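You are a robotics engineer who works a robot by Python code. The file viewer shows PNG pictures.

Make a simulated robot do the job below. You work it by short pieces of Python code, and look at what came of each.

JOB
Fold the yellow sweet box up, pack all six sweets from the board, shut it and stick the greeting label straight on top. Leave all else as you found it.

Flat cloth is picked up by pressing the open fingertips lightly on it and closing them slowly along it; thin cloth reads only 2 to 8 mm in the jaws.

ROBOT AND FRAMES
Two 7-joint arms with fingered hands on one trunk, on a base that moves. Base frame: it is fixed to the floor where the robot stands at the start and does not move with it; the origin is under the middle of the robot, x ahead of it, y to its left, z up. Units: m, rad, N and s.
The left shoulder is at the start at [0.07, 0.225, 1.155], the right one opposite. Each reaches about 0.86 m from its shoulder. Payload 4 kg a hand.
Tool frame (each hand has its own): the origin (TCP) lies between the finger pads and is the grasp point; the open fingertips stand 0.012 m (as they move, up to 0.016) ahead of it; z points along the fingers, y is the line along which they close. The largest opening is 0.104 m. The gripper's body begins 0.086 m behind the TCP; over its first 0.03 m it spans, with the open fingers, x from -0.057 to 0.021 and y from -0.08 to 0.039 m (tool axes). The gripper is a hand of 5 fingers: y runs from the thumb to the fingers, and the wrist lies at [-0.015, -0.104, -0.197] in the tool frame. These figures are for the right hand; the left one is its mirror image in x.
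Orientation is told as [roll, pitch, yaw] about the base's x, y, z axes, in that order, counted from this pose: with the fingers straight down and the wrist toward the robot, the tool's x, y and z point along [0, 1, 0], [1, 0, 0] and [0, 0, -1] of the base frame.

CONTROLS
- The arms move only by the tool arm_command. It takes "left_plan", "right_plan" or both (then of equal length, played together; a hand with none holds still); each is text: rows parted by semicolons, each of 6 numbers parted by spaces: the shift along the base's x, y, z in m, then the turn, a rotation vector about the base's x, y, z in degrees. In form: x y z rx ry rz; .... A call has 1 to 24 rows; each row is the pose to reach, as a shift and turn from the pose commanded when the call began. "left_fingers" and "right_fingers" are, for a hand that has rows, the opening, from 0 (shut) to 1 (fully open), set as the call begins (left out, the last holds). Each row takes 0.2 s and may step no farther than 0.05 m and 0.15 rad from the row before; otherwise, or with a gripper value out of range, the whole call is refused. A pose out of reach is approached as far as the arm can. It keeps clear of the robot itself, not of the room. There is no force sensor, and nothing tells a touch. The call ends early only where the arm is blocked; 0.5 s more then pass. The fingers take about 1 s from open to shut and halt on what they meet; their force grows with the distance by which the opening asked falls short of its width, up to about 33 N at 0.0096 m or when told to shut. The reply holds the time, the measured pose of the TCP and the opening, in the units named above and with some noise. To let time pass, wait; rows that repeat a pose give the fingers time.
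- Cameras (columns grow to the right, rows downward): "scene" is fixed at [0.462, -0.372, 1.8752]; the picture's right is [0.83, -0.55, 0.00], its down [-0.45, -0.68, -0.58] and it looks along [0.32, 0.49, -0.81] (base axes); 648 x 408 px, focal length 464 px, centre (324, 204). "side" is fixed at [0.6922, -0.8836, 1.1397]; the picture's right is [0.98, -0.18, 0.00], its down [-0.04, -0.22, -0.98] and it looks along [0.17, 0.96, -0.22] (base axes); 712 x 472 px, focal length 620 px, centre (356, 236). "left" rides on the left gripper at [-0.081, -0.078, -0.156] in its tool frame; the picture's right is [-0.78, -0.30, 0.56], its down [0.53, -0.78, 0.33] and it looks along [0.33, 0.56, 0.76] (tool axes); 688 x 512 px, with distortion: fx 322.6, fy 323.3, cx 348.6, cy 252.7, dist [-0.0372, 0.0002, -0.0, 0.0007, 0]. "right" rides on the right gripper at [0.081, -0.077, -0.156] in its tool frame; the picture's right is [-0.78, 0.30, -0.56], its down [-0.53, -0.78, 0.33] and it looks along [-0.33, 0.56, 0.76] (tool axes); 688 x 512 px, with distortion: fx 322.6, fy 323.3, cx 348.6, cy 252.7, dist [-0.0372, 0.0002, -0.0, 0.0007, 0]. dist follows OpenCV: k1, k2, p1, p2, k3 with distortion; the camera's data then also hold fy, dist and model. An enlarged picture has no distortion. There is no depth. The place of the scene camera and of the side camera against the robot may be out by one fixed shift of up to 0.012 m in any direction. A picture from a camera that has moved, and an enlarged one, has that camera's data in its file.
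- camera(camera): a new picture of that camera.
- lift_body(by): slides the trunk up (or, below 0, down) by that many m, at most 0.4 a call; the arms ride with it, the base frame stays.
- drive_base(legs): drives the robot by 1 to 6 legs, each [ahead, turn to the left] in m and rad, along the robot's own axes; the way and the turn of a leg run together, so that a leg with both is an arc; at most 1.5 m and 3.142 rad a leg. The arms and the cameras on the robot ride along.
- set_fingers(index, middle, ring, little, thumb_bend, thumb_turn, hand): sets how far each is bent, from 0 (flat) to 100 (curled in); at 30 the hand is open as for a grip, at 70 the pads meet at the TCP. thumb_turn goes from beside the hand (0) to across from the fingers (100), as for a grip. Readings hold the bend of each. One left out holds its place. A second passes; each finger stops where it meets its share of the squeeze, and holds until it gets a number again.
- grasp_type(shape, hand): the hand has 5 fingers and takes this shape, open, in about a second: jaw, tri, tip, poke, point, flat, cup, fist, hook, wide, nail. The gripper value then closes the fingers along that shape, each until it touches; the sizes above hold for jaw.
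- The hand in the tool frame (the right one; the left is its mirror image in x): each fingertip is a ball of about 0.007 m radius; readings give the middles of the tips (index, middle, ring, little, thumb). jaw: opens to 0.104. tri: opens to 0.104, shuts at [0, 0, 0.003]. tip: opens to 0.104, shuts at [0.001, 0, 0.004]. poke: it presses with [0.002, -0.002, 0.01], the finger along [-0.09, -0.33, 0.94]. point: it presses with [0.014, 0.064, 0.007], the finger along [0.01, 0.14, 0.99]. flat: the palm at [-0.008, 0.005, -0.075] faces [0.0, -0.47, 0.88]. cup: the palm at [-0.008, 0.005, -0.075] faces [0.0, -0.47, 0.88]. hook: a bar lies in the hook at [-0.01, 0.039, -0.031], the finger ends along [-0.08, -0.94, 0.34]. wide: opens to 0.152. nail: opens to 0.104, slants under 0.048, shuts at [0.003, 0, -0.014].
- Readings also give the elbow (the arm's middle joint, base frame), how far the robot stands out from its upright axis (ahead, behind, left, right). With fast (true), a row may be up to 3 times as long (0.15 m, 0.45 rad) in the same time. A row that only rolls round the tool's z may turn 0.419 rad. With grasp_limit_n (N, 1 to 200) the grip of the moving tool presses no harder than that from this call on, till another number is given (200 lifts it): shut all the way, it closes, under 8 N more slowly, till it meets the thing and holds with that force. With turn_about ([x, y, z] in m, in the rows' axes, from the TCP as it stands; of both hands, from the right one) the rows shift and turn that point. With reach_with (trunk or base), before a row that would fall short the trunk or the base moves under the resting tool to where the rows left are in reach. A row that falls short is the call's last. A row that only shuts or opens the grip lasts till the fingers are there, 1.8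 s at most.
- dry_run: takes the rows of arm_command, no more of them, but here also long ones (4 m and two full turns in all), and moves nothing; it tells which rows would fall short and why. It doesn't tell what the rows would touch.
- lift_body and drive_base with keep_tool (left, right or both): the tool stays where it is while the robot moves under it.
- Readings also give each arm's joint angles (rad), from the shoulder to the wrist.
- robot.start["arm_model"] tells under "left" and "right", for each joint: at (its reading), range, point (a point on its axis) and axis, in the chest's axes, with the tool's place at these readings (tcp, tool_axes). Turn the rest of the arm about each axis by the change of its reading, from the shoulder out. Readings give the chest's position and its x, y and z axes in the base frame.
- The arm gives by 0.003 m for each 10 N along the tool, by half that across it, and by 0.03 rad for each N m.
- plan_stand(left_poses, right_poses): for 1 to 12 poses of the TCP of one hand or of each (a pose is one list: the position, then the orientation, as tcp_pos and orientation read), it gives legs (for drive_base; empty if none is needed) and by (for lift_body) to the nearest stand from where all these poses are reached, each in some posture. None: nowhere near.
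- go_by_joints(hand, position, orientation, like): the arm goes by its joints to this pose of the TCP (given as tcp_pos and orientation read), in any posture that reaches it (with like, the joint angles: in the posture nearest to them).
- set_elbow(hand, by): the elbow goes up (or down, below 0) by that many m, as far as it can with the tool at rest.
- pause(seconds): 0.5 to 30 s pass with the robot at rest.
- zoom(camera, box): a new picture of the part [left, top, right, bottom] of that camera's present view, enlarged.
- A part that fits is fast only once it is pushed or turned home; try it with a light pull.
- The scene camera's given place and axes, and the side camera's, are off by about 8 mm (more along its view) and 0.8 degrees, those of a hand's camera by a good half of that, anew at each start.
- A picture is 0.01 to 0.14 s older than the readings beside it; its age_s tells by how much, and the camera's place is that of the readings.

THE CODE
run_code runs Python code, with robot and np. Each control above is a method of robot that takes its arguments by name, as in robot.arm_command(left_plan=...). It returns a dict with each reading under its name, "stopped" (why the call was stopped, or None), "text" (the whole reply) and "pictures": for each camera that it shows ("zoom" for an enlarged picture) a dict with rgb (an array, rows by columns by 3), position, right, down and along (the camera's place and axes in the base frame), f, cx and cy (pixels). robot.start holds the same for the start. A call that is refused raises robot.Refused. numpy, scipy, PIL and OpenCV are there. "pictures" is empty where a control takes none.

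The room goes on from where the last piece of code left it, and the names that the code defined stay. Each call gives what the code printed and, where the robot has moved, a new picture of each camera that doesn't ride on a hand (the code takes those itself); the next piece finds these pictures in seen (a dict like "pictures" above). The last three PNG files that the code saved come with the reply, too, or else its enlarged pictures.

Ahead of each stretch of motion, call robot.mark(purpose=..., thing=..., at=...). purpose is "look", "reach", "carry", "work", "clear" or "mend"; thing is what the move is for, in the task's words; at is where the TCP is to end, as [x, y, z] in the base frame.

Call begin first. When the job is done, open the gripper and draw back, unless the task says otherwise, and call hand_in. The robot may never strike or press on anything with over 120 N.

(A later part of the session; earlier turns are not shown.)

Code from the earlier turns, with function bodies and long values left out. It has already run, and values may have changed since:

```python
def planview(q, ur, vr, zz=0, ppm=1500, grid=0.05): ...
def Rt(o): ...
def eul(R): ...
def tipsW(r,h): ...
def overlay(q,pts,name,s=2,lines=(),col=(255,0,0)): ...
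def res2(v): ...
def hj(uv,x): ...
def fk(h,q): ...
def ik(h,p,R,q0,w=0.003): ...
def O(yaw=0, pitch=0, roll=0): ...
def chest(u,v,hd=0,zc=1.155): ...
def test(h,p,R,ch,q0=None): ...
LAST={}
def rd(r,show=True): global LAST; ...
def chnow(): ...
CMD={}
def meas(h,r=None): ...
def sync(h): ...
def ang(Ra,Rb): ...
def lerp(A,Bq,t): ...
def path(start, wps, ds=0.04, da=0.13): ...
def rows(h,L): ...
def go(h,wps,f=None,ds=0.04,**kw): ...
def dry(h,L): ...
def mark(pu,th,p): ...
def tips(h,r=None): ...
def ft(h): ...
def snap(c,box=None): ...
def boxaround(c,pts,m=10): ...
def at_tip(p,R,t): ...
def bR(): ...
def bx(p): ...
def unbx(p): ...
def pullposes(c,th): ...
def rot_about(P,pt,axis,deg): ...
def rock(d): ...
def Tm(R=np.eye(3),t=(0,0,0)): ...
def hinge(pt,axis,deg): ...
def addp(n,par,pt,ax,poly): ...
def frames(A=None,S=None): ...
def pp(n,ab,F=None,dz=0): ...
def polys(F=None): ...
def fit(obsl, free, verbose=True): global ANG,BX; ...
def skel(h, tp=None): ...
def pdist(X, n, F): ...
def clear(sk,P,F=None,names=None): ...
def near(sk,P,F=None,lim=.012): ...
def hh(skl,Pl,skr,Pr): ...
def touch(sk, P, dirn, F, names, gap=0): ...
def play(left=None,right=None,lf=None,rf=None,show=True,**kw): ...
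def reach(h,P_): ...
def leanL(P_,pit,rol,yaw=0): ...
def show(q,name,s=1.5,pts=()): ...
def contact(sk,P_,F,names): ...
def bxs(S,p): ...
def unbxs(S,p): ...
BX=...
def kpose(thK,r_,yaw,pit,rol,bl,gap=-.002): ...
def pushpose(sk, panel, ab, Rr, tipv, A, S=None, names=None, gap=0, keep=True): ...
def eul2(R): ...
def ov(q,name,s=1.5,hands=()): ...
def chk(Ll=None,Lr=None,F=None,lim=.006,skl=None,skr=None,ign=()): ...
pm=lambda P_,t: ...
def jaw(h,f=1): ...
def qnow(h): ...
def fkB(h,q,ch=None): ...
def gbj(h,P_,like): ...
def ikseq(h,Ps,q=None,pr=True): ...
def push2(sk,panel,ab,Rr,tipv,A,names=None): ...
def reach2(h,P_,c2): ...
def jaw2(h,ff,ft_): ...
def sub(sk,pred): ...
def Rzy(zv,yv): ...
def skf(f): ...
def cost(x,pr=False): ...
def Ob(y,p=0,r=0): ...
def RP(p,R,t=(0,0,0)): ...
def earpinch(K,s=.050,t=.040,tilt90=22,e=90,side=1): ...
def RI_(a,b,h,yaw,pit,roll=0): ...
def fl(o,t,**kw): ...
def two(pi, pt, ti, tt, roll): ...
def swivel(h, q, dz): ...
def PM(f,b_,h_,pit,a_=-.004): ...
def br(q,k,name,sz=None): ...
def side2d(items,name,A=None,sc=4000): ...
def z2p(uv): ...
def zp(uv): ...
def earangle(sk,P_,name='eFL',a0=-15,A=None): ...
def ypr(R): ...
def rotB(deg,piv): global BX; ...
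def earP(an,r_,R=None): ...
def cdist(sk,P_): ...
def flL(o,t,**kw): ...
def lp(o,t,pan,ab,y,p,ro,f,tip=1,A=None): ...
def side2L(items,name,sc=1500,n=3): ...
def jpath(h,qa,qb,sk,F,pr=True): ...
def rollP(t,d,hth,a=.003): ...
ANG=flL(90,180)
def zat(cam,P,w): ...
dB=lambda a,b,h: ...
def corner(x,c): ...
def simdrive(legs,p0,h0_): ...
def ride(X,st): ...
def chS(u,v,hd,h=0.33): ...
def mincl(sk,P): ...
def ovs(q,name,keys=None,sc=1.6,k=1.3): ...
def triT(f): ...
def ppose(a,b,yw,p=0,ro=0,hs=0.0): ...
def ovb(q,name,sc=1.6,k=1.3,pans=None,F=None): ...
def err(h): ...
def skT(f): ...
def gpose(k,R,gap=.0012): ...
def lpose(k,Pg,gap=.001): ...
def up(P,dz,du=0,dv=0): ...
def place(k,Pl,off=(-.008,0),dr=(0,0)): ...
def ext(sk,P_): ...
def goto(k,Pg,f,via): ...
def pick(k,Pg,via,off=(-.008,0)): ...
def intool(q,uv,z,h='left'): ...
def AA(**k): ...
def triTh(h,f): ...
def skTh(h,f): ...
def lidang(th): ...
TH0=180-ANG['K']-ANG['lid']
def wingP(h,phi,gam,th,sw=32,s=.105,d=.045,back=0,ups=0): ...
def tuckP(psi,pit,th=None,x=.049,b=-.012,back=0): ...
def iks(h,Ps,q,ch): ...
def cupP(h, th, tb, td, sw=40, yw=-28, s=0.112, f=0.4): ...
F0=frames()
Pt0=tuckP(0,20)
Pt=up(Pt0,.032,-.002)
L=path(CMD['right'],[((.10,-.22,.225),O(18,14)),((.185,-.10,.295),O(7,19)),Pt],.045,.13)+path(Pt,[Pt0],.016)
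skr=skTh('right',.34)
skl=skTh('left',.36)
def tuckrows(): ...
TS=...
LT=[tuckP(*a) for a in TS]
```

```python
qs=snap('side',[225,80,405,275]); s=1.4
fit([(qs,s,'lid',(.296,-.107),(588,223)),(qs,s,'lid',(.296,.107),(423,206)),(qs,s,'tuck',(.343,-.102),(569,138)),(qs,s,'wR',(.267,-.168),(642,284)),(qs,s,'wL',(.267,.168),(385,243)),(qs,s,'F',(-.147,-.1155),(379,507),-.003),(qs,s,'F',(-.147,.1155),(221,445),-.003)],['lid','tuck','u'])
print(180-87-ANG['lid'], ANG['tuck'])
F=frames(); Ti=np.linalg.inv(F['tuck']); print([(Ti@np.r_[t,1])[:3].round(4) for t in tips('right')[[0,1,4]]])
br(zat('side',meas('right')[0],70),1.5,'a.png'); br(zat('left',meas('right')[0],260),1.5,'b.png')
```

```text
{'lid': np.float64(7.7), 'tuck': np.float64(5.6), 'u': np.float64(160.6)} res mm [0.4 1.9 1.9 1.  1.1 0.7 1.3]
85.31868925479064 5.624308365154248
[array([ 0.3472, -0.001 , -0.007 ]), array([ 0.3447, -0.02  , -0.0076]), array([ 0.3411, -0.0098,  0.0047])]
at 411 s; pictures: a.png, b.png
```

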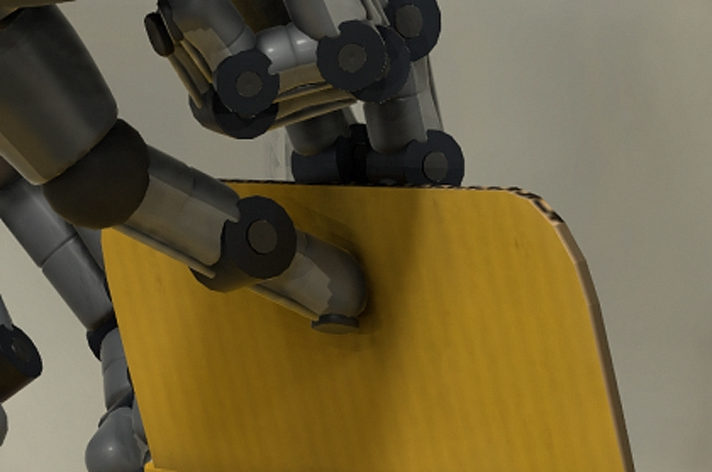

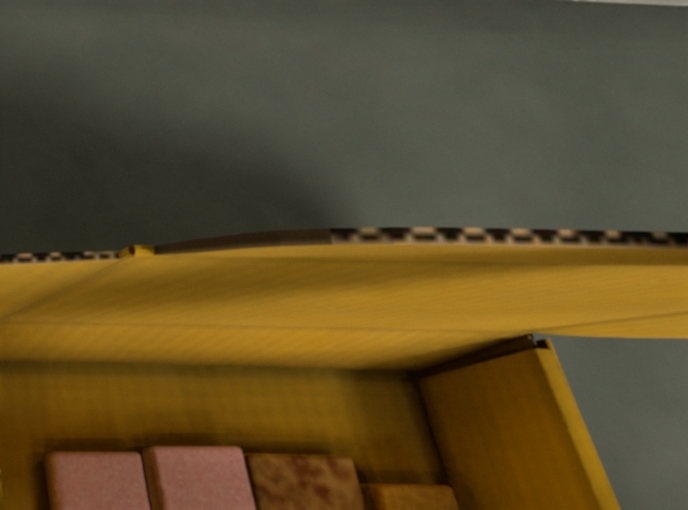

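```python
ANG['lid']=lidang(TH0); ANG['tuck']=0
L2=[tuckP(*a,x=.048) for a in ((44,48,96),(52,54,97),(61,59,97))]
print([P_[0].round(4) for P_ in L2],CMD['right'][0].round(4))
r=play(right=L2); ft('right')
ovb(snap('side',[225,80,405,275]),'b.png',sc=1.4,pans=['F','K','lid','wL','wR','tuck'],F=frames(AA(tuck=61,lid=lidang(97))))
```

```text
[array([ 0.2242, -0.0668,  0.2578]), array([ 0.2222, -0.0669,  0.2533]), array([ 0.2171, -0.0672,  0.2473])] [ 0.2208 -0.0668  0.2615]
t 412.3 stopped: None chest [-0.438 -0.129  0.333]
  left [0.2335 0.1271 0.2238] ypr [ 21.1  -5.8 -33.9] w 0.0376 q [ 1.23  0.85 -0.87  1.52  1.16 -1.23  1.12] el [-0.15  0.34  0.27]
  right [ 0.2123 -0.066   0.2562] ypr [ 2.3 59.5  1. ] w 0.0008 q [ 1.78  0.13 -2.    1.73  0.01 -1.53  2.01] el [-0.04 -0.38  0.39]
  err right [-0.0048  0.0012  0.0089] [ 0.5 -0.5  0.2]
right tri [69.0, 69.0, 100.0, 100.0, 69.0, 100.0] [[0.0073, 0.0078, 0.0043], [-0.0074, 0.0067, 0.0043], [-0.0245, -0.004, -0.0654], [-0.0366, -0.0061, -0.0697], [-0.0002, -0.0039, 0.0012]]
at 412 s; pictures: scene, side, b.png
```

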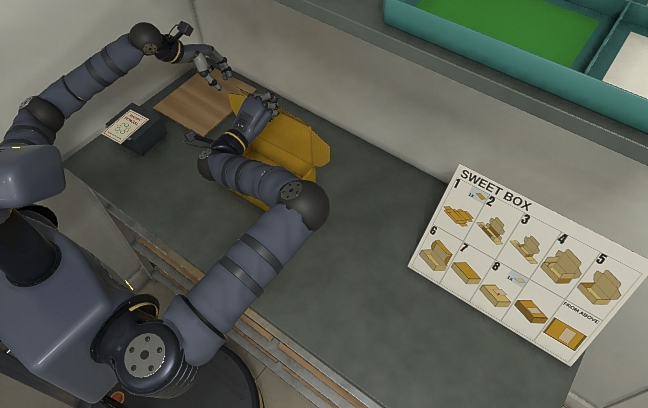

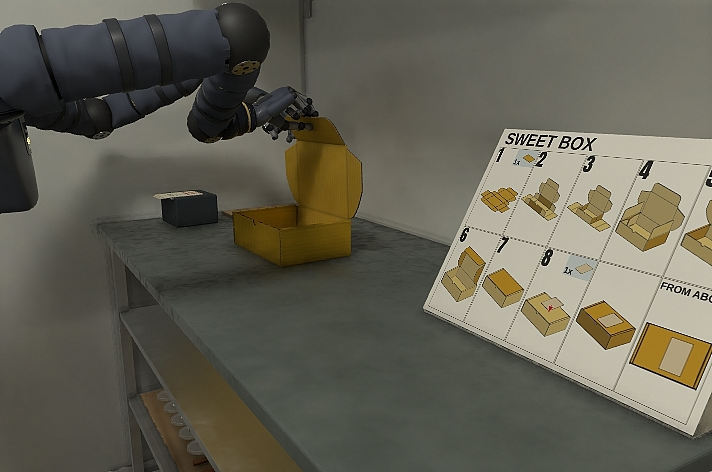

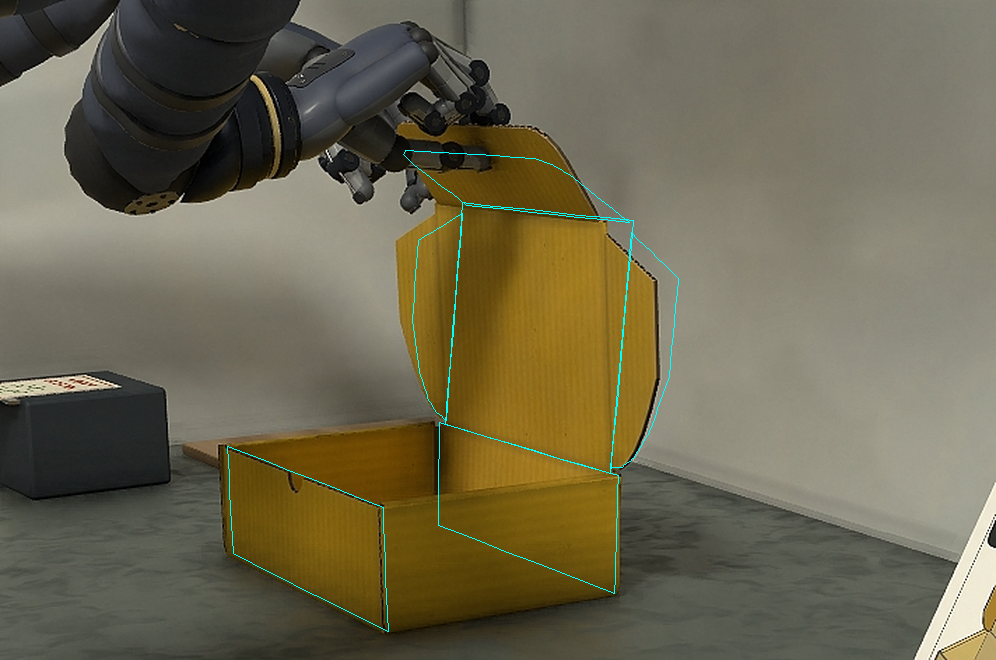

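```python
qs=snap('side',[225,80,405,275]); s=1.4
def fitlid(obs,free):
    global ANG
    A0=dict(ANG); fit(obs,free); out=dict(ANG); ANG=A0; return out
BX['c'][0]=.158
A1=fitlid([(qs,s,'lid',(.296,-.107),(604,222)),(qs,s,'lid',(.296,.107),(436,206)),(qs,s,'tuck',(.361,-.084),(530,127)),(qs,s,'wR',(.267,-.168),(656,281)),(qs,s,'wL',(.267,.168),(396,242))],['lid','tuck'])
print(180-87-A1['lid'], A1['tuck']); F=frames(A1); Ti=np.linalg.inv(F['tuck']); print([(Ti@np.r_[t,1])[:3].round(4) for t in tips('right')[[0,1,4]]])
L2=[tuckP(*a,x=.047) for a in ((70,63,98),(79,67,98),(88,71,98),(97,75,98),(106,79,97))]
r=play(right=L2); ft('right')
ovb(snap('side',[225,80,405,275]),'b.png',sc=1.4,pans=['F','K','lid','wL','wR','tuck'],F=frames(AA(tuck=106,lid=lidang(97))))
```

```text
{'lid': np.float64(2.5), 'tuck': np.float64(33.6)} res mm [1.  2.6 0.2 1.6 1.3]
90.53553737295871 33.57970636364746
[array([ 0.3422, -0.0034, -0.0082]), array([ 0.3416, -0.0181, -0.0072]), array([ 0.3397, -0.0108,  0.0037])]
t 413.7 stopped: None chest [-0.439 -0.128  0.329]
  left [0.2342 0.1274 0.2238] ypr [ 21.1  -5.8 -33.9] w 0.0376 q [ 1.24  0.85 -0.87  1.52  1.16 -1.24  1.12] el [-0.15  0.34  0.27]
  right [ 0.2036 -0.0654  0.2167] ypr [ 1.1 79.6  2. ] w 0.0 q [ 1.53  0.07 -2.1   1.58 -0.49 -1.74  2.09] el [-0.04 -0.36  0.31]
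  err right [-0.003   0.0022  0.0061] [ 0.4 -0.6  0.2]
right tri [71.0, 70.0, 100.0, 100.0, 70.0, 100.0] [[0.007, 0.0047, 0.003], [-0.0103, 0.0058, 0.0047], [-0.0245, -0.004, -0.0654], [-0.0366, -0.0061, -0.0697], [-0.0011, -0.0086, 0.0031]]
at 414 s; pictures: scene, side, b.png
```

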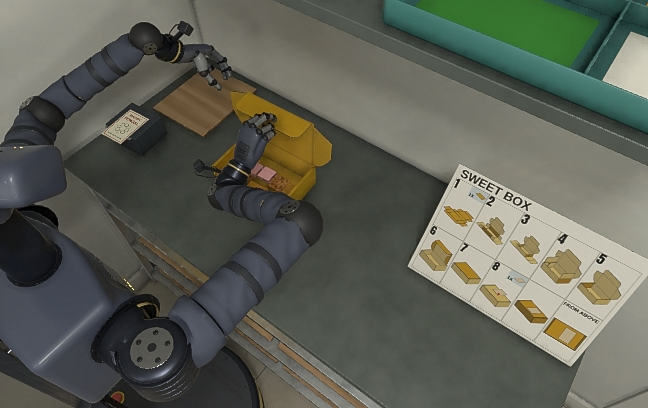

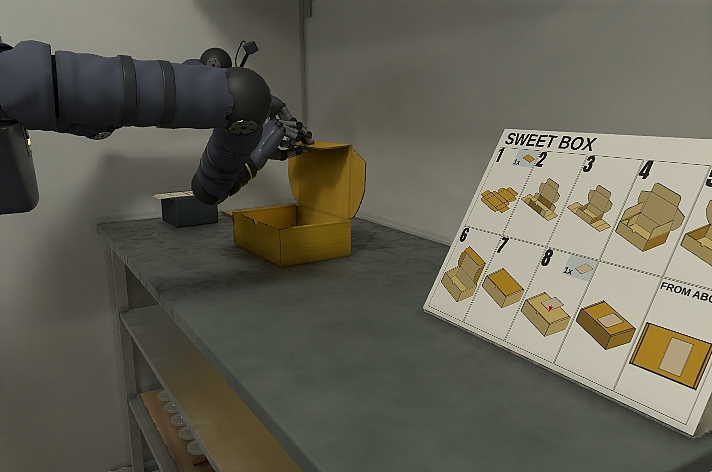

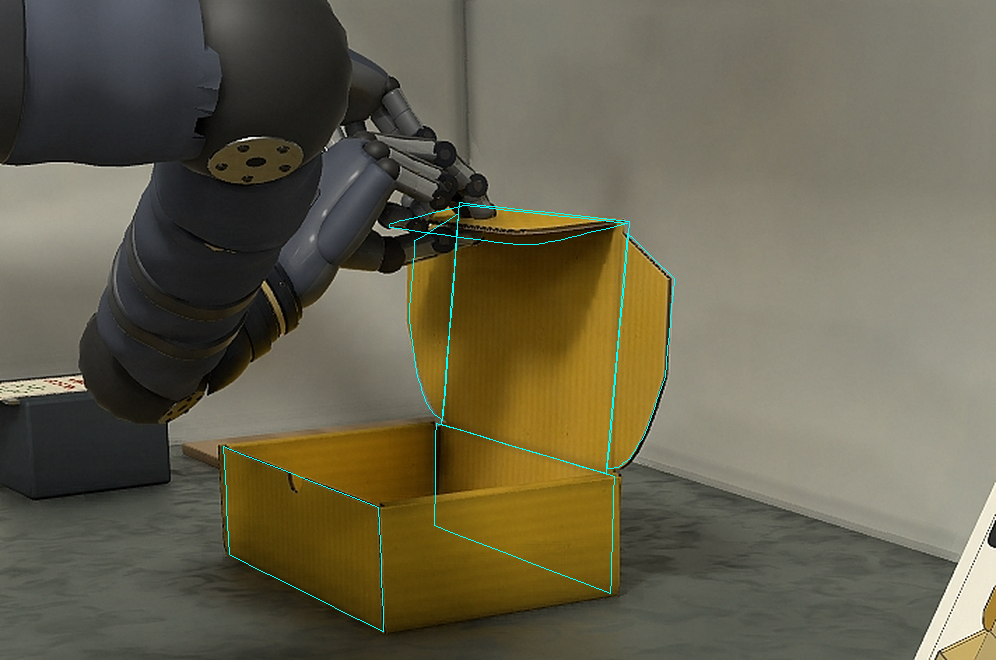

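```python
L2=[tuckP(*a,x=.046) for a in ((114,82,97),(121,85,97),(128,87,97))]
print(near(skTh('right',.03),L2[-1],frames(AA(tuck=120)),.035)); dry('right',L2)
r=play(right=L2); ft('right')
ovb(snap('side',[225,80,405,275]),'b.png',sc=1.4,pans=['F','K','lid','wL','wR','tuck'],F=frames(AA(tuck=118,lid=lidang(96))))
```

```text
{'F': (0.0257, 'wrist'), 'lid': (0.0257, 'th2'), 'tuck': (-0.0073, 'idx3')}
dry right 3 every row is in reach
t 414.8 stopped: None chest [-0.439 -0.128  0.332]
  left [0.2336 0.1275 0.2239] ypr [ 21.1  -5.8 -33.9] w 0.0376 q [ 1.23  0.85 -0.87  1.52  1.16 -1.24  1.12] el [-0.15  0.34  0.27]
  right [ 0.21   -0.0667  0.2023] ypr [-7.7 88.1 10.7] w 0.0 q [ 1.4   0.05 -2.09  1.41 -0.72 -1.74  2.12] el [-0.04 -0.35  0.26]
  err right [-0.0035  0.0005  0.0085] [ 0.4 -1.1  0. ]
right tri [71.0, 70.0, 100.0, 100.0, 70.0, 100.0] [[0.0084, 0.0054, 0.0028], [-0.0091, 0.0065, 0.0042], [-0.0245, -0.004, -0.0654], [-0.0366, -0.0061, -0.0697], [-0.0014, -0.0087, 0.0027]]
at 415 s; pictures: scene, side, b.png
```

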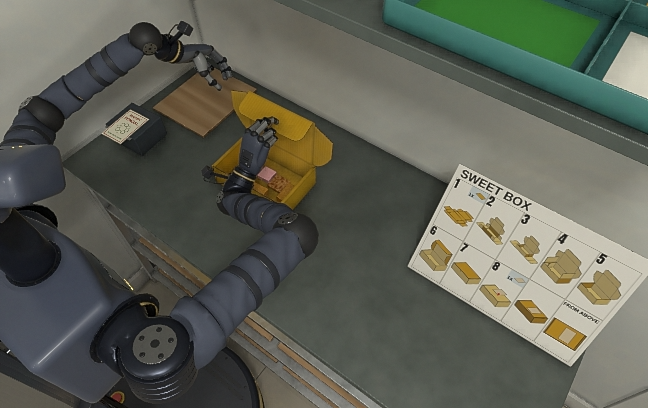

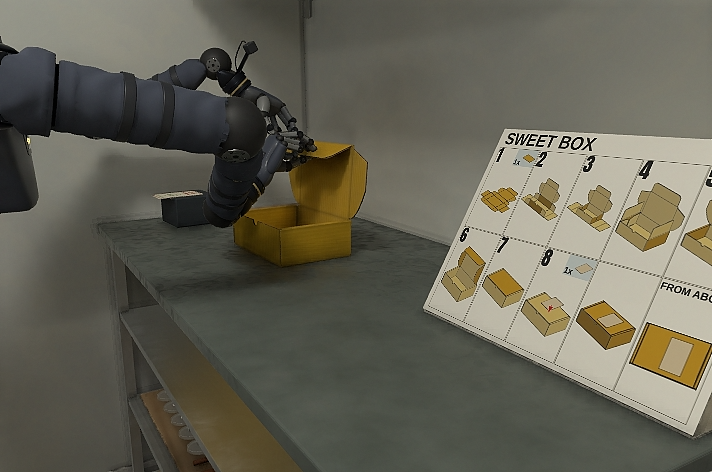

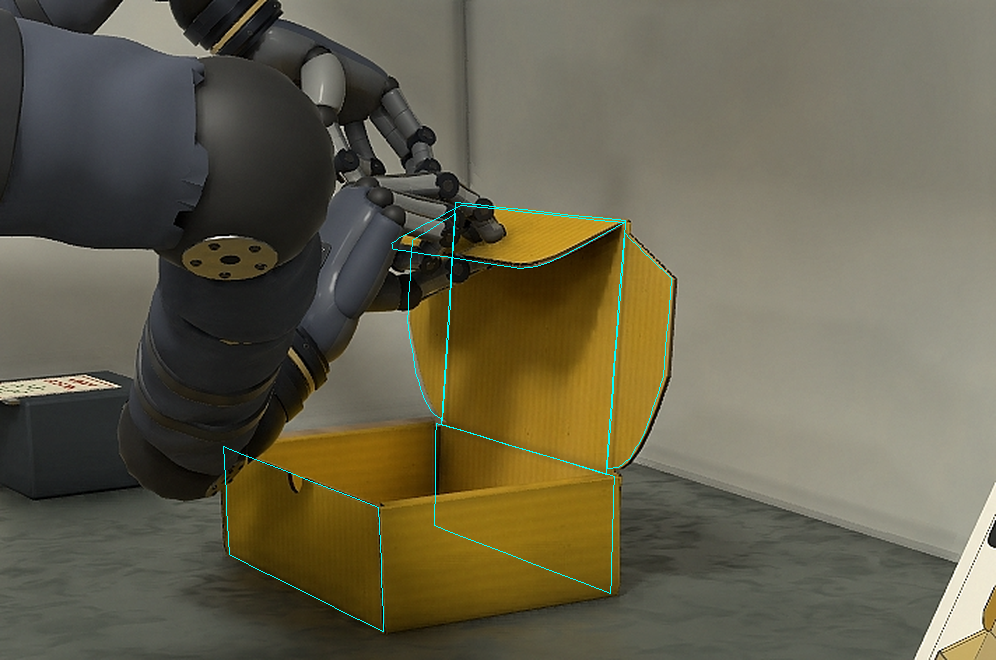

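```python
Pw=wingP('right',5,20,TH0,sw=36,back=.055); print(Pw[0],ypr(Pw[1]))
La=path(CMD['right'],[((.206,-.067,.213),Ob(0,82),.02),((.195,-.068,.234),Ob(0,75),.025),((.172,-.072,.25),Ob(0,68),.03),((.135,-.09,.258),Ob(-2,58,3),.04)],.04,.14)
Lb=path(La[-1],[((.135,-.18,.255),Ob(-9,32,16)),((.195,-.24,.24),Ob(-16,8,29)),Pw],.045,.14)
F=frames(AA(tuck=59)); skr=skTh('right',.36)
print(len(La),len(Lb),[(i,near(skr,P_,F,.015)) for i,P_ in enumerate(La+Lb) if near(skr,P_,F,.015)], min(hh(skl,CMD['left'],skr,P_) for P_ in La+Lb))
ikseq('right',(La+Lb)[::2]+[Pw]); dry('right',La+Lb)
```

```text
[ 0.2484 -0.2368  0.2225] [-17.  -6.  34.]
6 10 [(0, {'tuck': (-0.0004, 'mid2')}), (1, {'tuck': (-0.0069, 'mid2')}), (2, {'tuck': (-0.0062, 'idx3')})] (0.16, 'th2', 'idx3')
   [ 1.42  0.07 -2.07  1.46 -0.67 -1.71  2.09] 0.0 [-0.04 -0.36  0.27] 0.503
   [ 1.51  0.14 -1.97  1.68 -0.48 -1.68  1.96] 0.0 [-0.04 -0.38  0.31] 0.458
   [ 1.59  0.23 -1.85  1.94 -0.23 -1.71  1.83] 0.0 [-0.04 -0.41  0.33] 0.396
   [ 1.61  0.36 -1.73  2.09 -0.01 -1.66  1.8 ] 0.0 [-0.05 -0.45  0.34] 0.356
   [ 1.63  0.56 -1.61  2.16  0.27 -1.5   1.78] 0.0 [-0.08 -0.51  0.35] 0.337
   [ 1.63  0.71 -1.52  2.1   0.54 -1.31  1.72] 0.0 [-0.1  -0.55  0.35] 0.353
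   [ 1.61  0.77 -1.45  1.94  0.8  -1.14  1.62] 0.0 [-0.12 -0.57  0.34] 0.397
   [ 1.57  0.73 -1.4   1.66  1.08 -1.07  1.48] 0.0 [-0.11 -0.56  0.34] 0.462
   [ 1.55  0.65 -1.37  1.47  1.21 -1.07  1.41] 0.0 [-0.09 -0.54  0.33] 0.502
dry right 16 every row is in reach
at 415 s; pictures: scene, side
```

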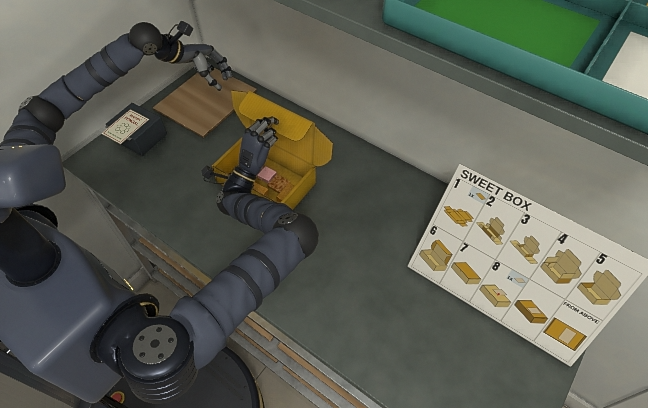

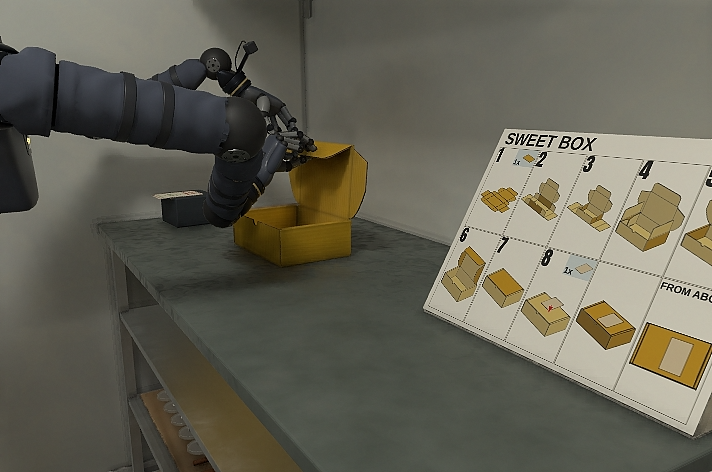

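```python
La=path(CMD['right'],[((.207,-.067,.213),Ob(0,82),.02),((.201,-.068,.237),Ob(0,75),.03),((.182,-.072,.258),Ob(0,68),.03),((.14,-.09,.265),Ob(-2,58,3),.045)],.04,.14)
Lb=path(La[-1],[((.135,-.18,.258),Ob(-9,32,16)),((.195,-.24,.24),Ob(-16,8,29)),Pw],.045,.14)
mark('clear','tuck flap of the lid',La[-1][0])
r=play(right=La,rf=.36,show=False); print(play.ok)
mark('reach','right wing of the lid',Pw[0])
r=play(right=Lb)
F=frames(AA(tuck=59))
ovb(snap('side',[225,80,405,275]),'a.png',sc=1.4,pans=['F','K','lid','wL','wR','tuck'],F=F)
ovb(snap('left'),'b.png',pans=['lid','wL','tuck','K'],F=F); ovb(snap('right'),'c.png',pans=['lid','wR','tuck','K'],F=F)
```

```text
True
t 419.5 stopped: None chest [-0.436 -0.129  0.329]
  left [0.2345 0.1282 0.2232] ypr [ 21.1  -5.9 -33.8] w 0.0376 q [ 1.24  0.85 -0.87  1.52  1.16 -1.24  1.12] el [-0.15  0.34  0.27]
  right [ 0.2443 -0.2361  0.2233] ypr [-16.9  -6.3  34. ] w 0.0372 q [ 1.48  0.65 -1.25  1.5   1.16 -1.13  1.39] el [-0.09 -0.54  0.31]
  err right [-0.0041  0.0007  0.0007] [0.3 0.2 0.3]
at 419 s; pictures: scene, side, a.png, b.png, c.png
```

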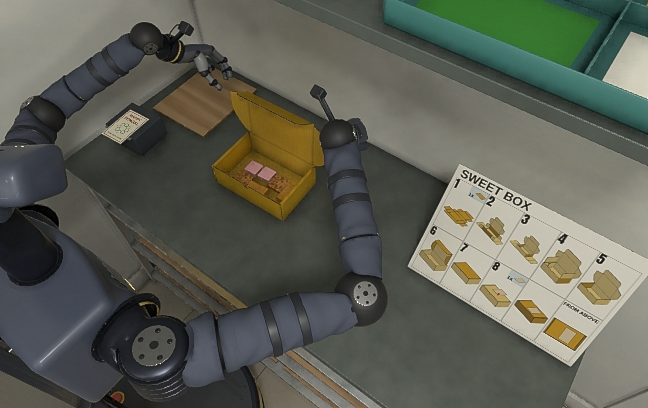

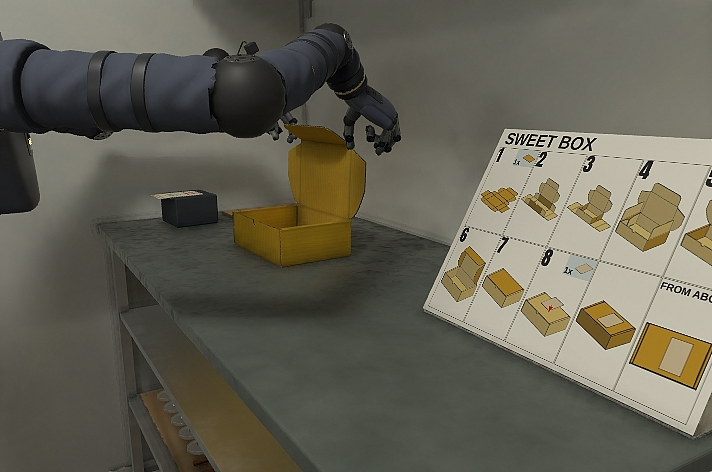

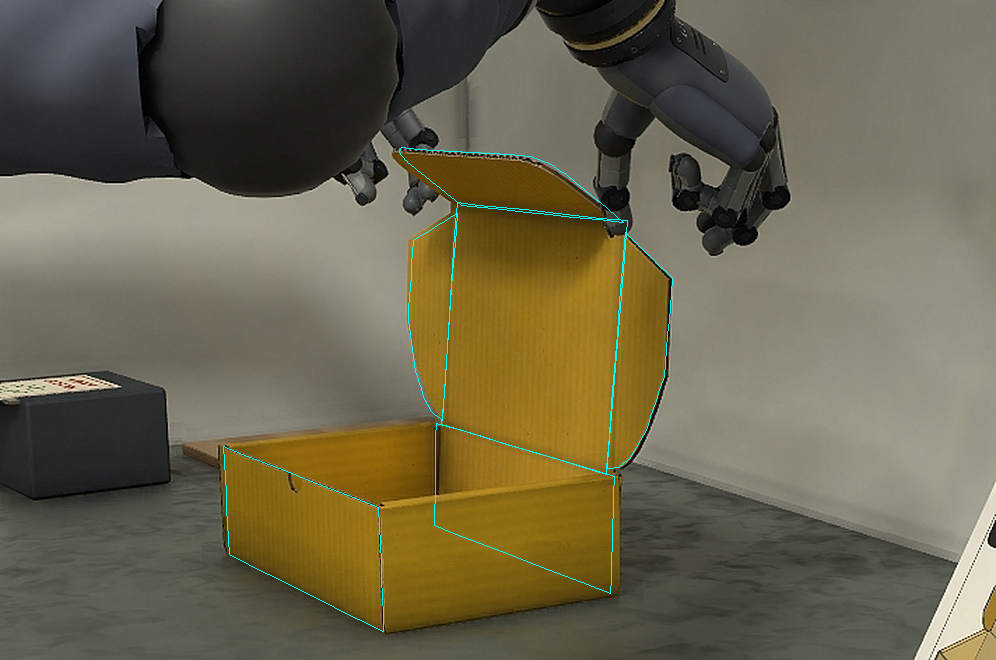

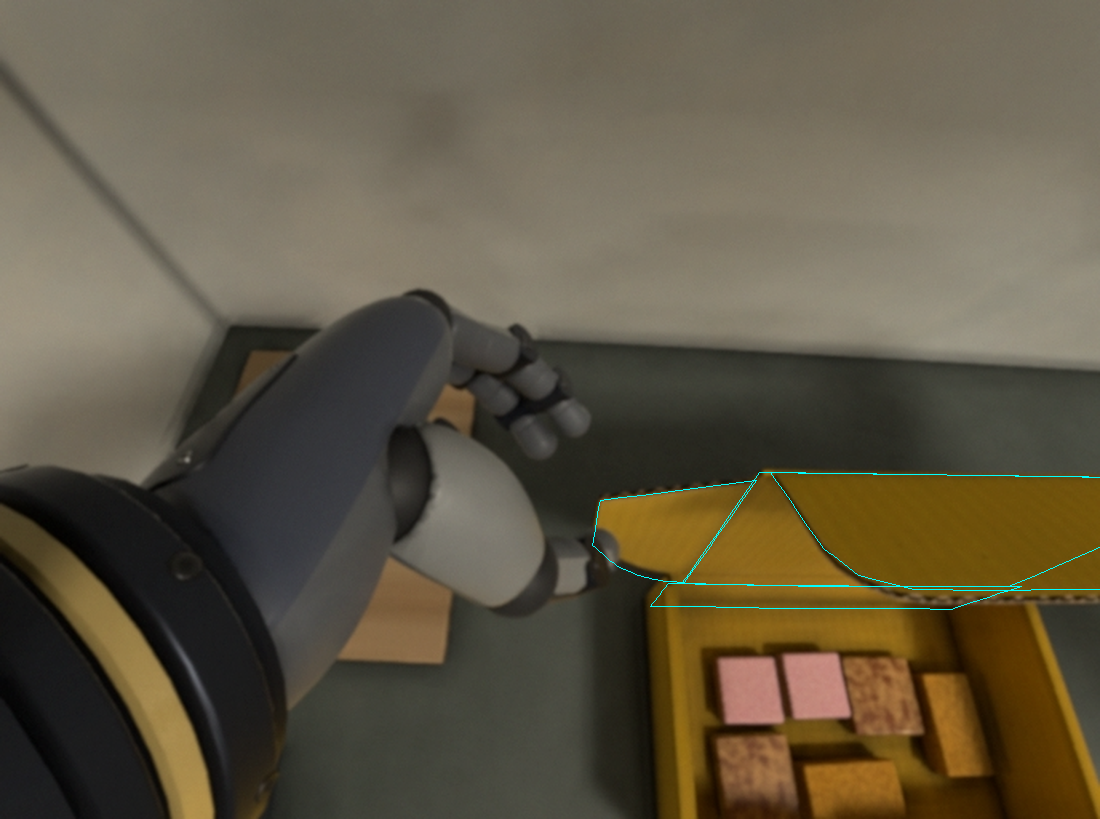

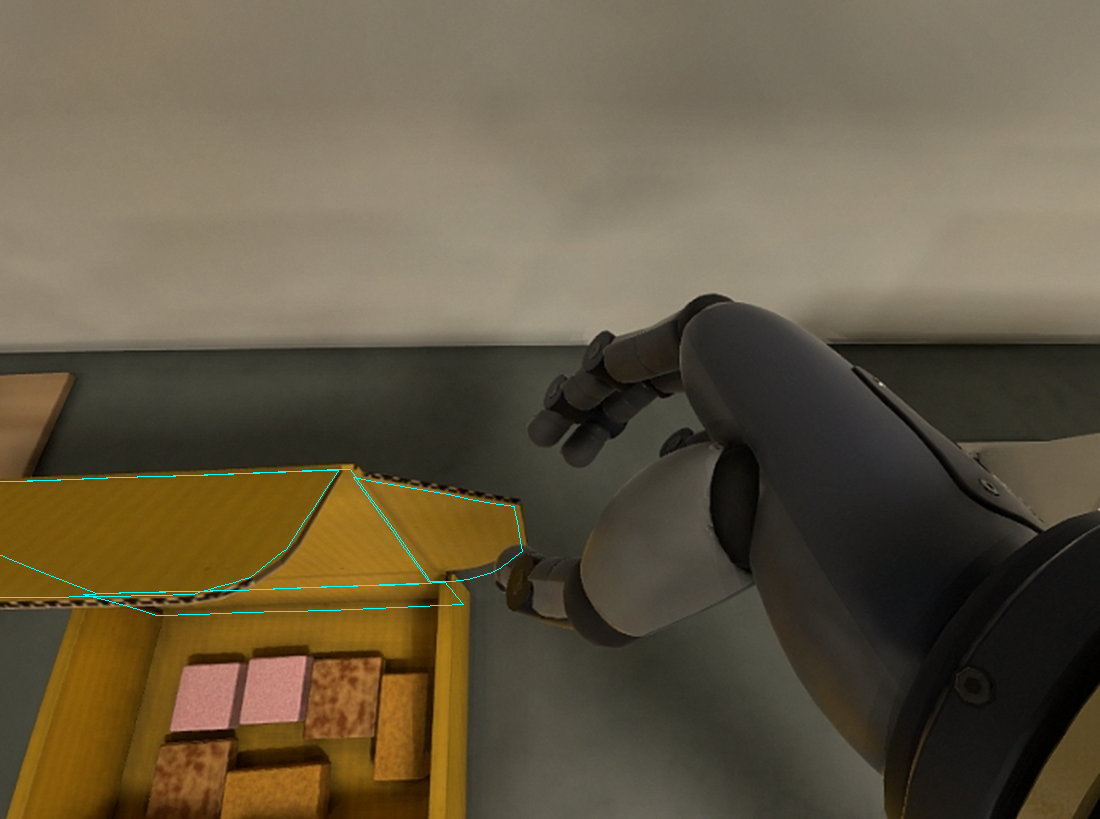

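```python
ANG['tuck']=61.
def wP(h,phi,gam,inw=0,th=None,fw=0):
    sg=1 if h=='left' else -1
    P_=wingP(h,phi,gam,th or TH0,sw=36,s=.104,d=.044); return (P_[0]+bR()@np.array([-fw,-sg*inw,0]),P_[1])
WS=((8,27,.002),(17,33,.004),(27,39,.006),(38,44,.007),(50,48,.007),(62,51,.007),(74,53,.007),(86,54,.007))
skl=skTh('left',.03); skr=skTh('right',.03)
for a in WS[3:]:
    F=frames(AA(wL=a[0],wR=a[0])); print(a,hh(skl,wP('left',*a),skr,wP('right',*a)),near(skl,wP('left',*a),F,.025))
P0l=wP('left',0,18); P0r=wP('right',4,20)
Ll=path(CMD['left'],[P0l],.02); Lr=path(CMD['right'],[P0r],.02)
print([near(skTh('left',.36),P_,frames(),.012) for P_ in Ll],[near(skTh('right',.36),P_,frames(),.012) for P_ in Lr])
for h in ('left','right'): ikseq(h,[wP(h,*a) for a in WS[1::3]]+[wP(h,*WS[-1])]); dry(h,(Ll if h=='left' else Lr)+[wP(h,*a) for a in WS])
```

```text
(38, 44, 0.007) (0.144, 'cam', 'cam') {'lid': (0.023, 'idx3'), 'wL': (-0.0045, 'mid3')}
(50, 48, 0.007) (0.12, 'cam', 'cam') {'lid': (0.0226, 'idx3'), 'wL': (-0.0051, 'idx3')}
(62, 51, 0.007) (0.096, 'cam', 'cam') {'lid': (0.0226, 'idx3'), 'tuck': (0.023, 'thenar'), 'wL': (-0.0072, 'idx3')}
(74, 53, 0.007) (0.074, 'cam', 'cam') {'lid': (0.023, 'idx3'), 'tuck': (0.0214, 'thenar'), 'wL': (-0.0075, 'idx3')}
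(86, 54, 0.007) (0.053, 'cam', 'cam') {'lid': (0.0239, 'idx3'), 'tuck': (0.0201, 'thenar'), 'wL': (-0.0085, 'idx3')}
[{}, {'wL': (0.0117, 'mid3')}, {}] [{}, {}, {}]
   [ 1.16  0.79 -0.93  1.69  0.83 -1.33  1.57] 0.0001 [-0.14  0.32  0.24] 0.456
   [ 1.17  0.71 -0.98  1.8   0.64 -1.61  1.9 ] 0.0 [-0.12  0.3   0.24] 0.429
   [ 1.2   0.62 -1.01  1.82  0.57 -1.75  2.04] 0.0 [-0.1   0.27  0.24] 0.426
   [ 1.2   0.62 -1.01  1.82  0.57 -1.75  2.04] 0.0 [-0.1   0.27  0.24] 0.426
dry left 11 every row is in reach
   [ 1.43  0.54 -1.32  1.57  0.87 -1.25  1.8 ] 0.0 [-0.07 -0.5   0.29] 0.483
   [ 1.46  0.44 -1.36  1.64  0.74 -1.53  2.13] 0.0 [-0.06 -0.47  0.3 ] 0.467
   [ 1.47  0.34 -1.38  1.62  0.72 -1.66  2.26] 0.0 [-0.05 -0.44  0.3 ] 0.471
   [ 1.47  0.34 -1.38  1.62  0.72 -1.66  2.26] 0.0 [-0.05 -0.44  0.3 ] 0.471
dry right 11 every row is in reach
at 419 s; pictures: scene, side
```

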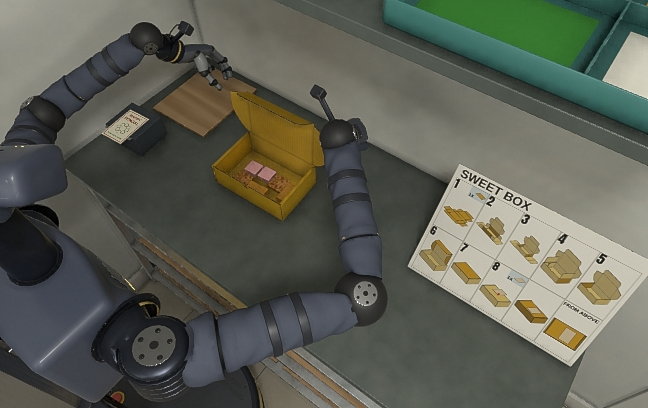

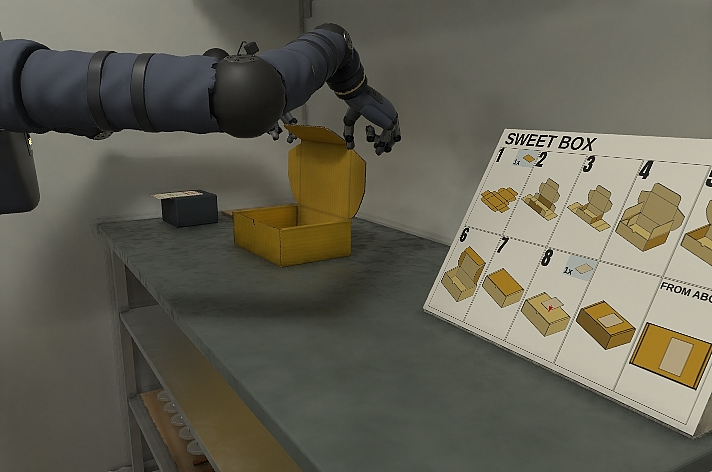

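```python
mark('reach','both wings of the lid',P0r[0])
r=play(left=Ll,right=Lr,lf=.3,rf=.3,grasp_limit_n=26)
mark('work','fold both wings of the lid in',wP('right',*WS[-1])[0])
r=play(left=[P0l],right=[P0r],lf=0,rf=0); ft('left'); ft('right')
ovb(snap('left'),'b.png',pans=['lid','wL','tuck','K']); ovb(snap('right'),'c.png',pans=['lid','wR','tuck','K'])
```

```text
t 420.6 stopped: None chest [-0.438 -0.127  0.334]
  left [0.2397 0.0965 0.1772] ypr [ 21.1  -5.8 -33.9] w 0.0304 q [ 1.16  0.8  -0.91  1.53  1.07 -1.16  1.18] el [-0.14  0.32  0.25]
  right [ 0.2518 -0.2049  0.1781] ypr [-17.  -6.  34.] w 0.0335 q [ 1.42  0.58 -1.31  1.47  1.06 -1.05  1.46] el [-0.08 -0.51  0.3 ]
  err left [-0.0015 -0.0018  0.0015] [ 0.3 -0.3  0. ]
  err right [-0.0018  0.0003  0.0021] [ 0.2 -0.1  0.1]
t 422.9 stopped: None chest [-0.437 -0.127  0.334]
  left [0.2435 0.0959 0.1758] ypr [ 21.1  -5.9 -33.8] w 0.0002 q [ 1.16  0.8  -0.91  1.53  1.07 -1.16  1.18] el [-0.14  0.32  0.25]
  right [ 0.2506 -0.2039  0.1763] ypr [-17.   -5.9  34. ] w 0.0 q [ 1.42  0.58 -1.31  1.47  1.06 -1.05  1.46] el [-0.08 -0.52  0.3 ]
  err left [ 0.0023 -0.0024  0.0001] [ 0.3 -0.1  0. ]
  err right [-0.003   0.0013  0.0003] [ 0.1 -0.2  0.2]
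left tri [71.0, 70.0, 100.0, 100.0, 70.0, 100.0] [[-0.0117, 0.0018, 0.0026], [0.0069, 0.0074, 0.0039], [0.0256, -0.0069, -0.0628], [0.0362, -0.0062, -0.0679], [0.0005, -0.0071, 0.0034]]
right tri [71.0, 71.0, 98.0, 99.0, 68.0, 100.0] [[0.006, 0.0029, 0.0024], [-0.0091, 0.004, 0.0027], [-0.0245, -0.007, -0.0601], [-0.0361, -0.007, -0.0656], [-0.0007, -0.0085, 0.0027]]
at 423 s; pictures: scene, side, b.png, c.png
```

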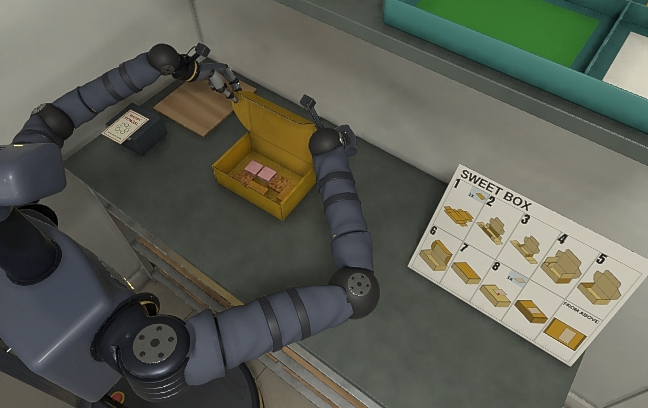

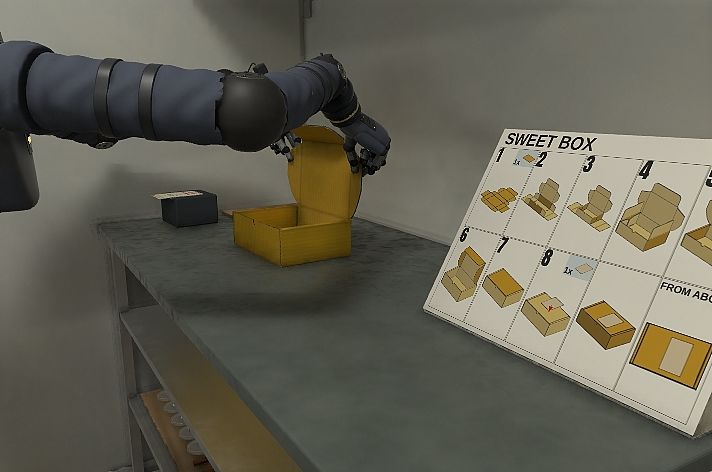

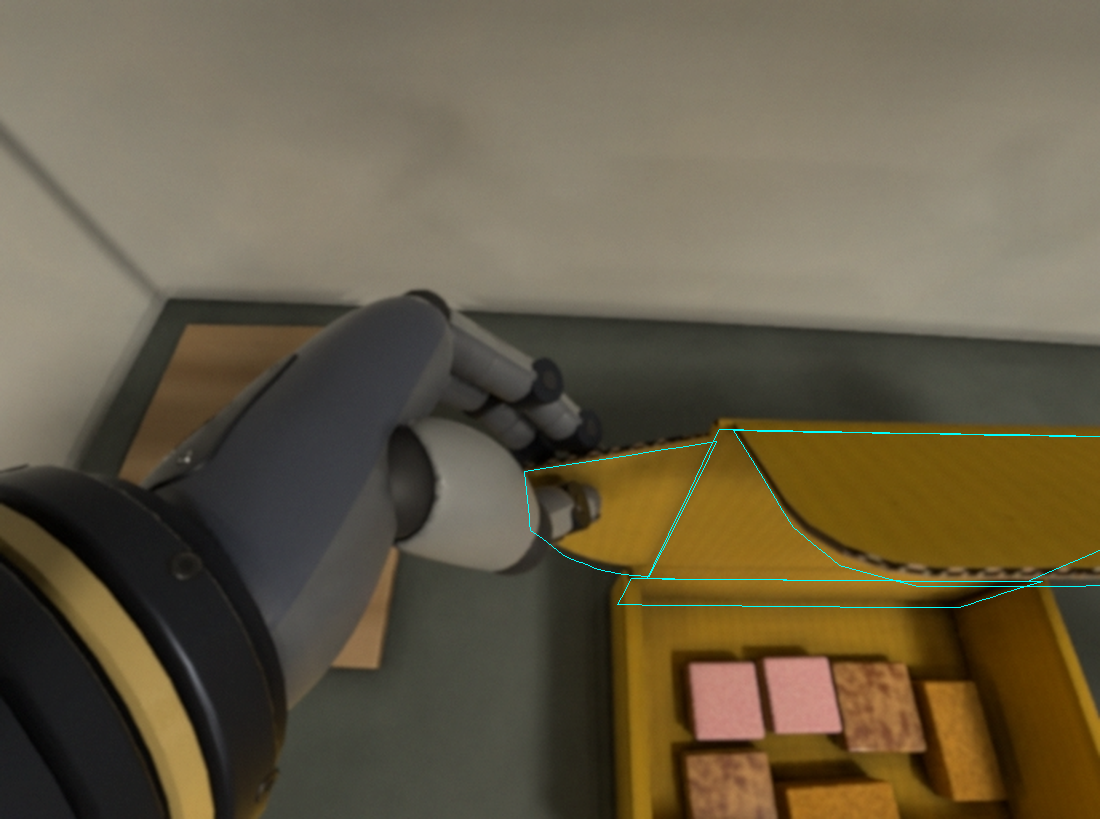

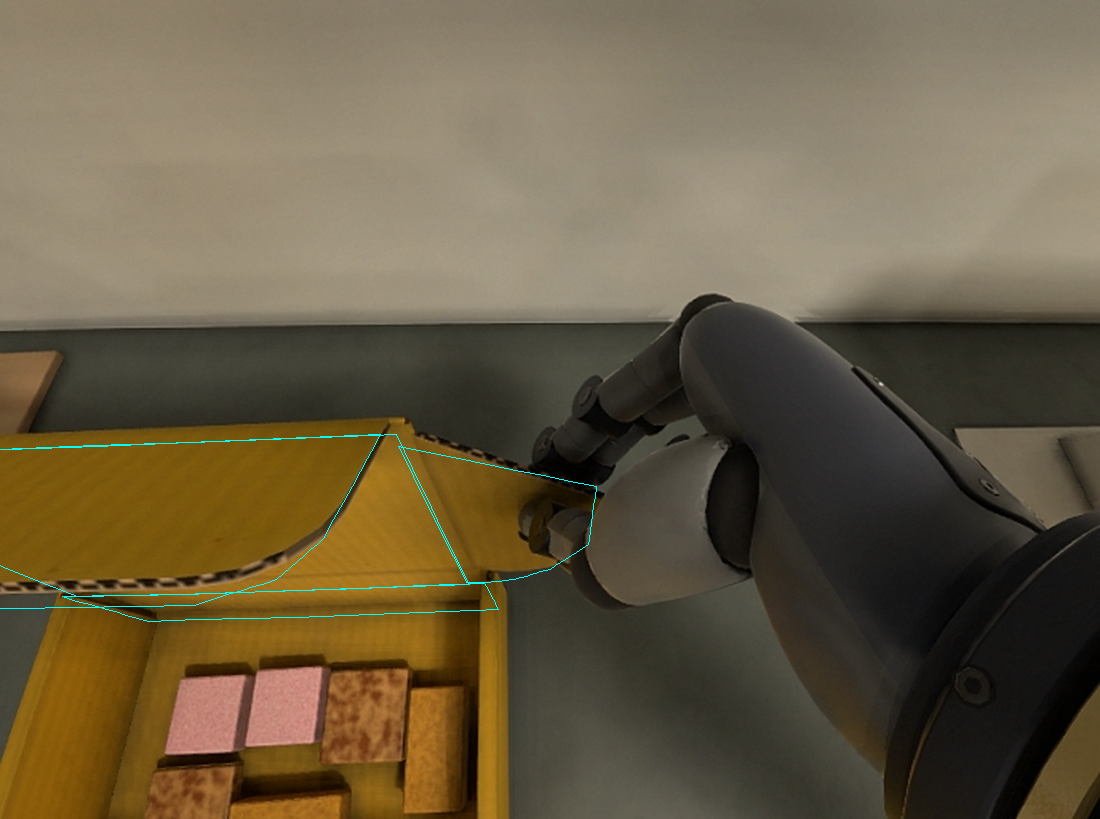

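```python
WS=((8,29,.001),(17,37,.003),(27,43,.005),(38,47,.007),(50,50,.007),(62,52,.007),(74,53,.007),(86,54,.007))
r=play(left=[wP('left',*a) for a in WS[:4]],right=[wP('right',*a) for a in WS[:4]]); ft('left'); ft('right')
F=frames(AA(wL=38,wR=38))
ovb(snap('left'),'b.png',pans=['lid','wL','tuck','K'],F=F); ovb(snap('right'),'c.png',pans=['lid','wR','tuck','K'],F=F)
```

```text
Traceback (most recent call last):
  File "code256", line 3, in <module>
    r=play(left=[wP('left',*a) for a in WS[:4]],right=[wP('right',*a) for a in WS[:4]]); ft('left'); ft('right')
  File "code35", line 12, in play
    r=robot.arm_command(**a,**kw)
Refused: row 1 steps farther than a row can; nothing moved
at 423 s; pictures: scene, side
```

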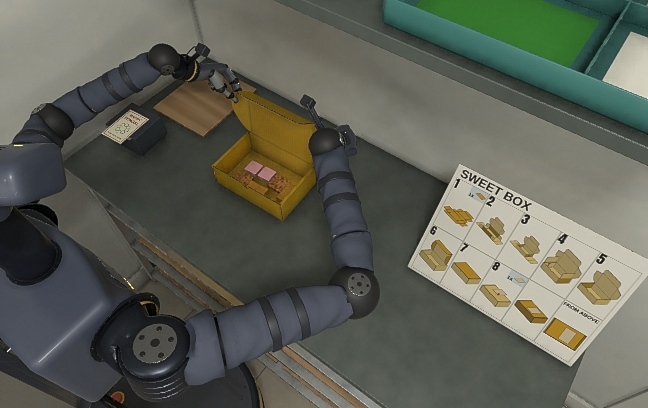

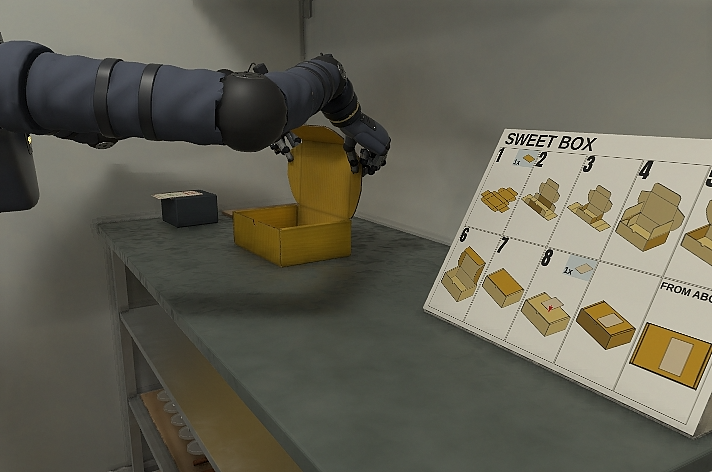

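```python
WS=((6,25.5,0),(11,32,.0015),(18,38,.003),(27,43,.005),(38,47,.007),(50,50,.007),(62,52,.007),(74,53,.007),(86,54,.007))
r=play(left=[wP('left',*a) for a in WS[:5]],right=[wP('right',*a) for a in WS[:5]]); ft('left'); ft('right')
F=frames(AA(wL=38,wR=38))
ovb(snap('left'),'b.png',pans=['lid','wL','tuck','K'],F=F); ovb(snap('right'),'c.png',pans=['lid','wR','tuck','K'],F=F)
```

```text
t 424.4 stopped: None chest [-0.437 -0.127  0.33 ]
  left [0.215  0.0828 0.1781] ypr [ 50.6  -4.  -31.3] w 0.0002 q [ 1.18  0.73 -1.    1.78  0.65 -1.56  1.88] el [-0.13  0.3   0.24]
  right [ 0.2268 -0.1923  0.1806] ypr [-44.9  -4.1  31.2] w 0.0 q [ 1.48  0.46 -1.4   1.63  0.77 -1.48  2.12] el [-0.06 -0.48  0.31]
  err left [ 0.0007  0.0028 -0.0007] [ 0.3 -0.3  0.5]
  err right [-0.0013 -0.0026  0.0018] [-0.3 -0.1 -0.6]
left tri [71.0, 70.0, 100.0, 100.0, 70.0, 100.0] [[-0.009, 0.0037, 0.0031], [0.0091, 0.0062, 0.0044], [0.0254, -0.0041, -0.0663], [0.0374, -0.0065, -0.0712], [0.0005, -0.0057, 0.0011]]
right tri [71.0, 71.0, 100.0, 100.0, 68.0, 100.0] [[0.0044, 0.0037, 0.0038], [-0.0091, 0.0026, 0.0025], [-0.0251, -0.0041, -0.0659], [-0.0378, -0.0055, -0.0701], [0.0001, -0.008, 0.0017]]
at 425 s; pictures: scene, side, b.png, c.png
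```

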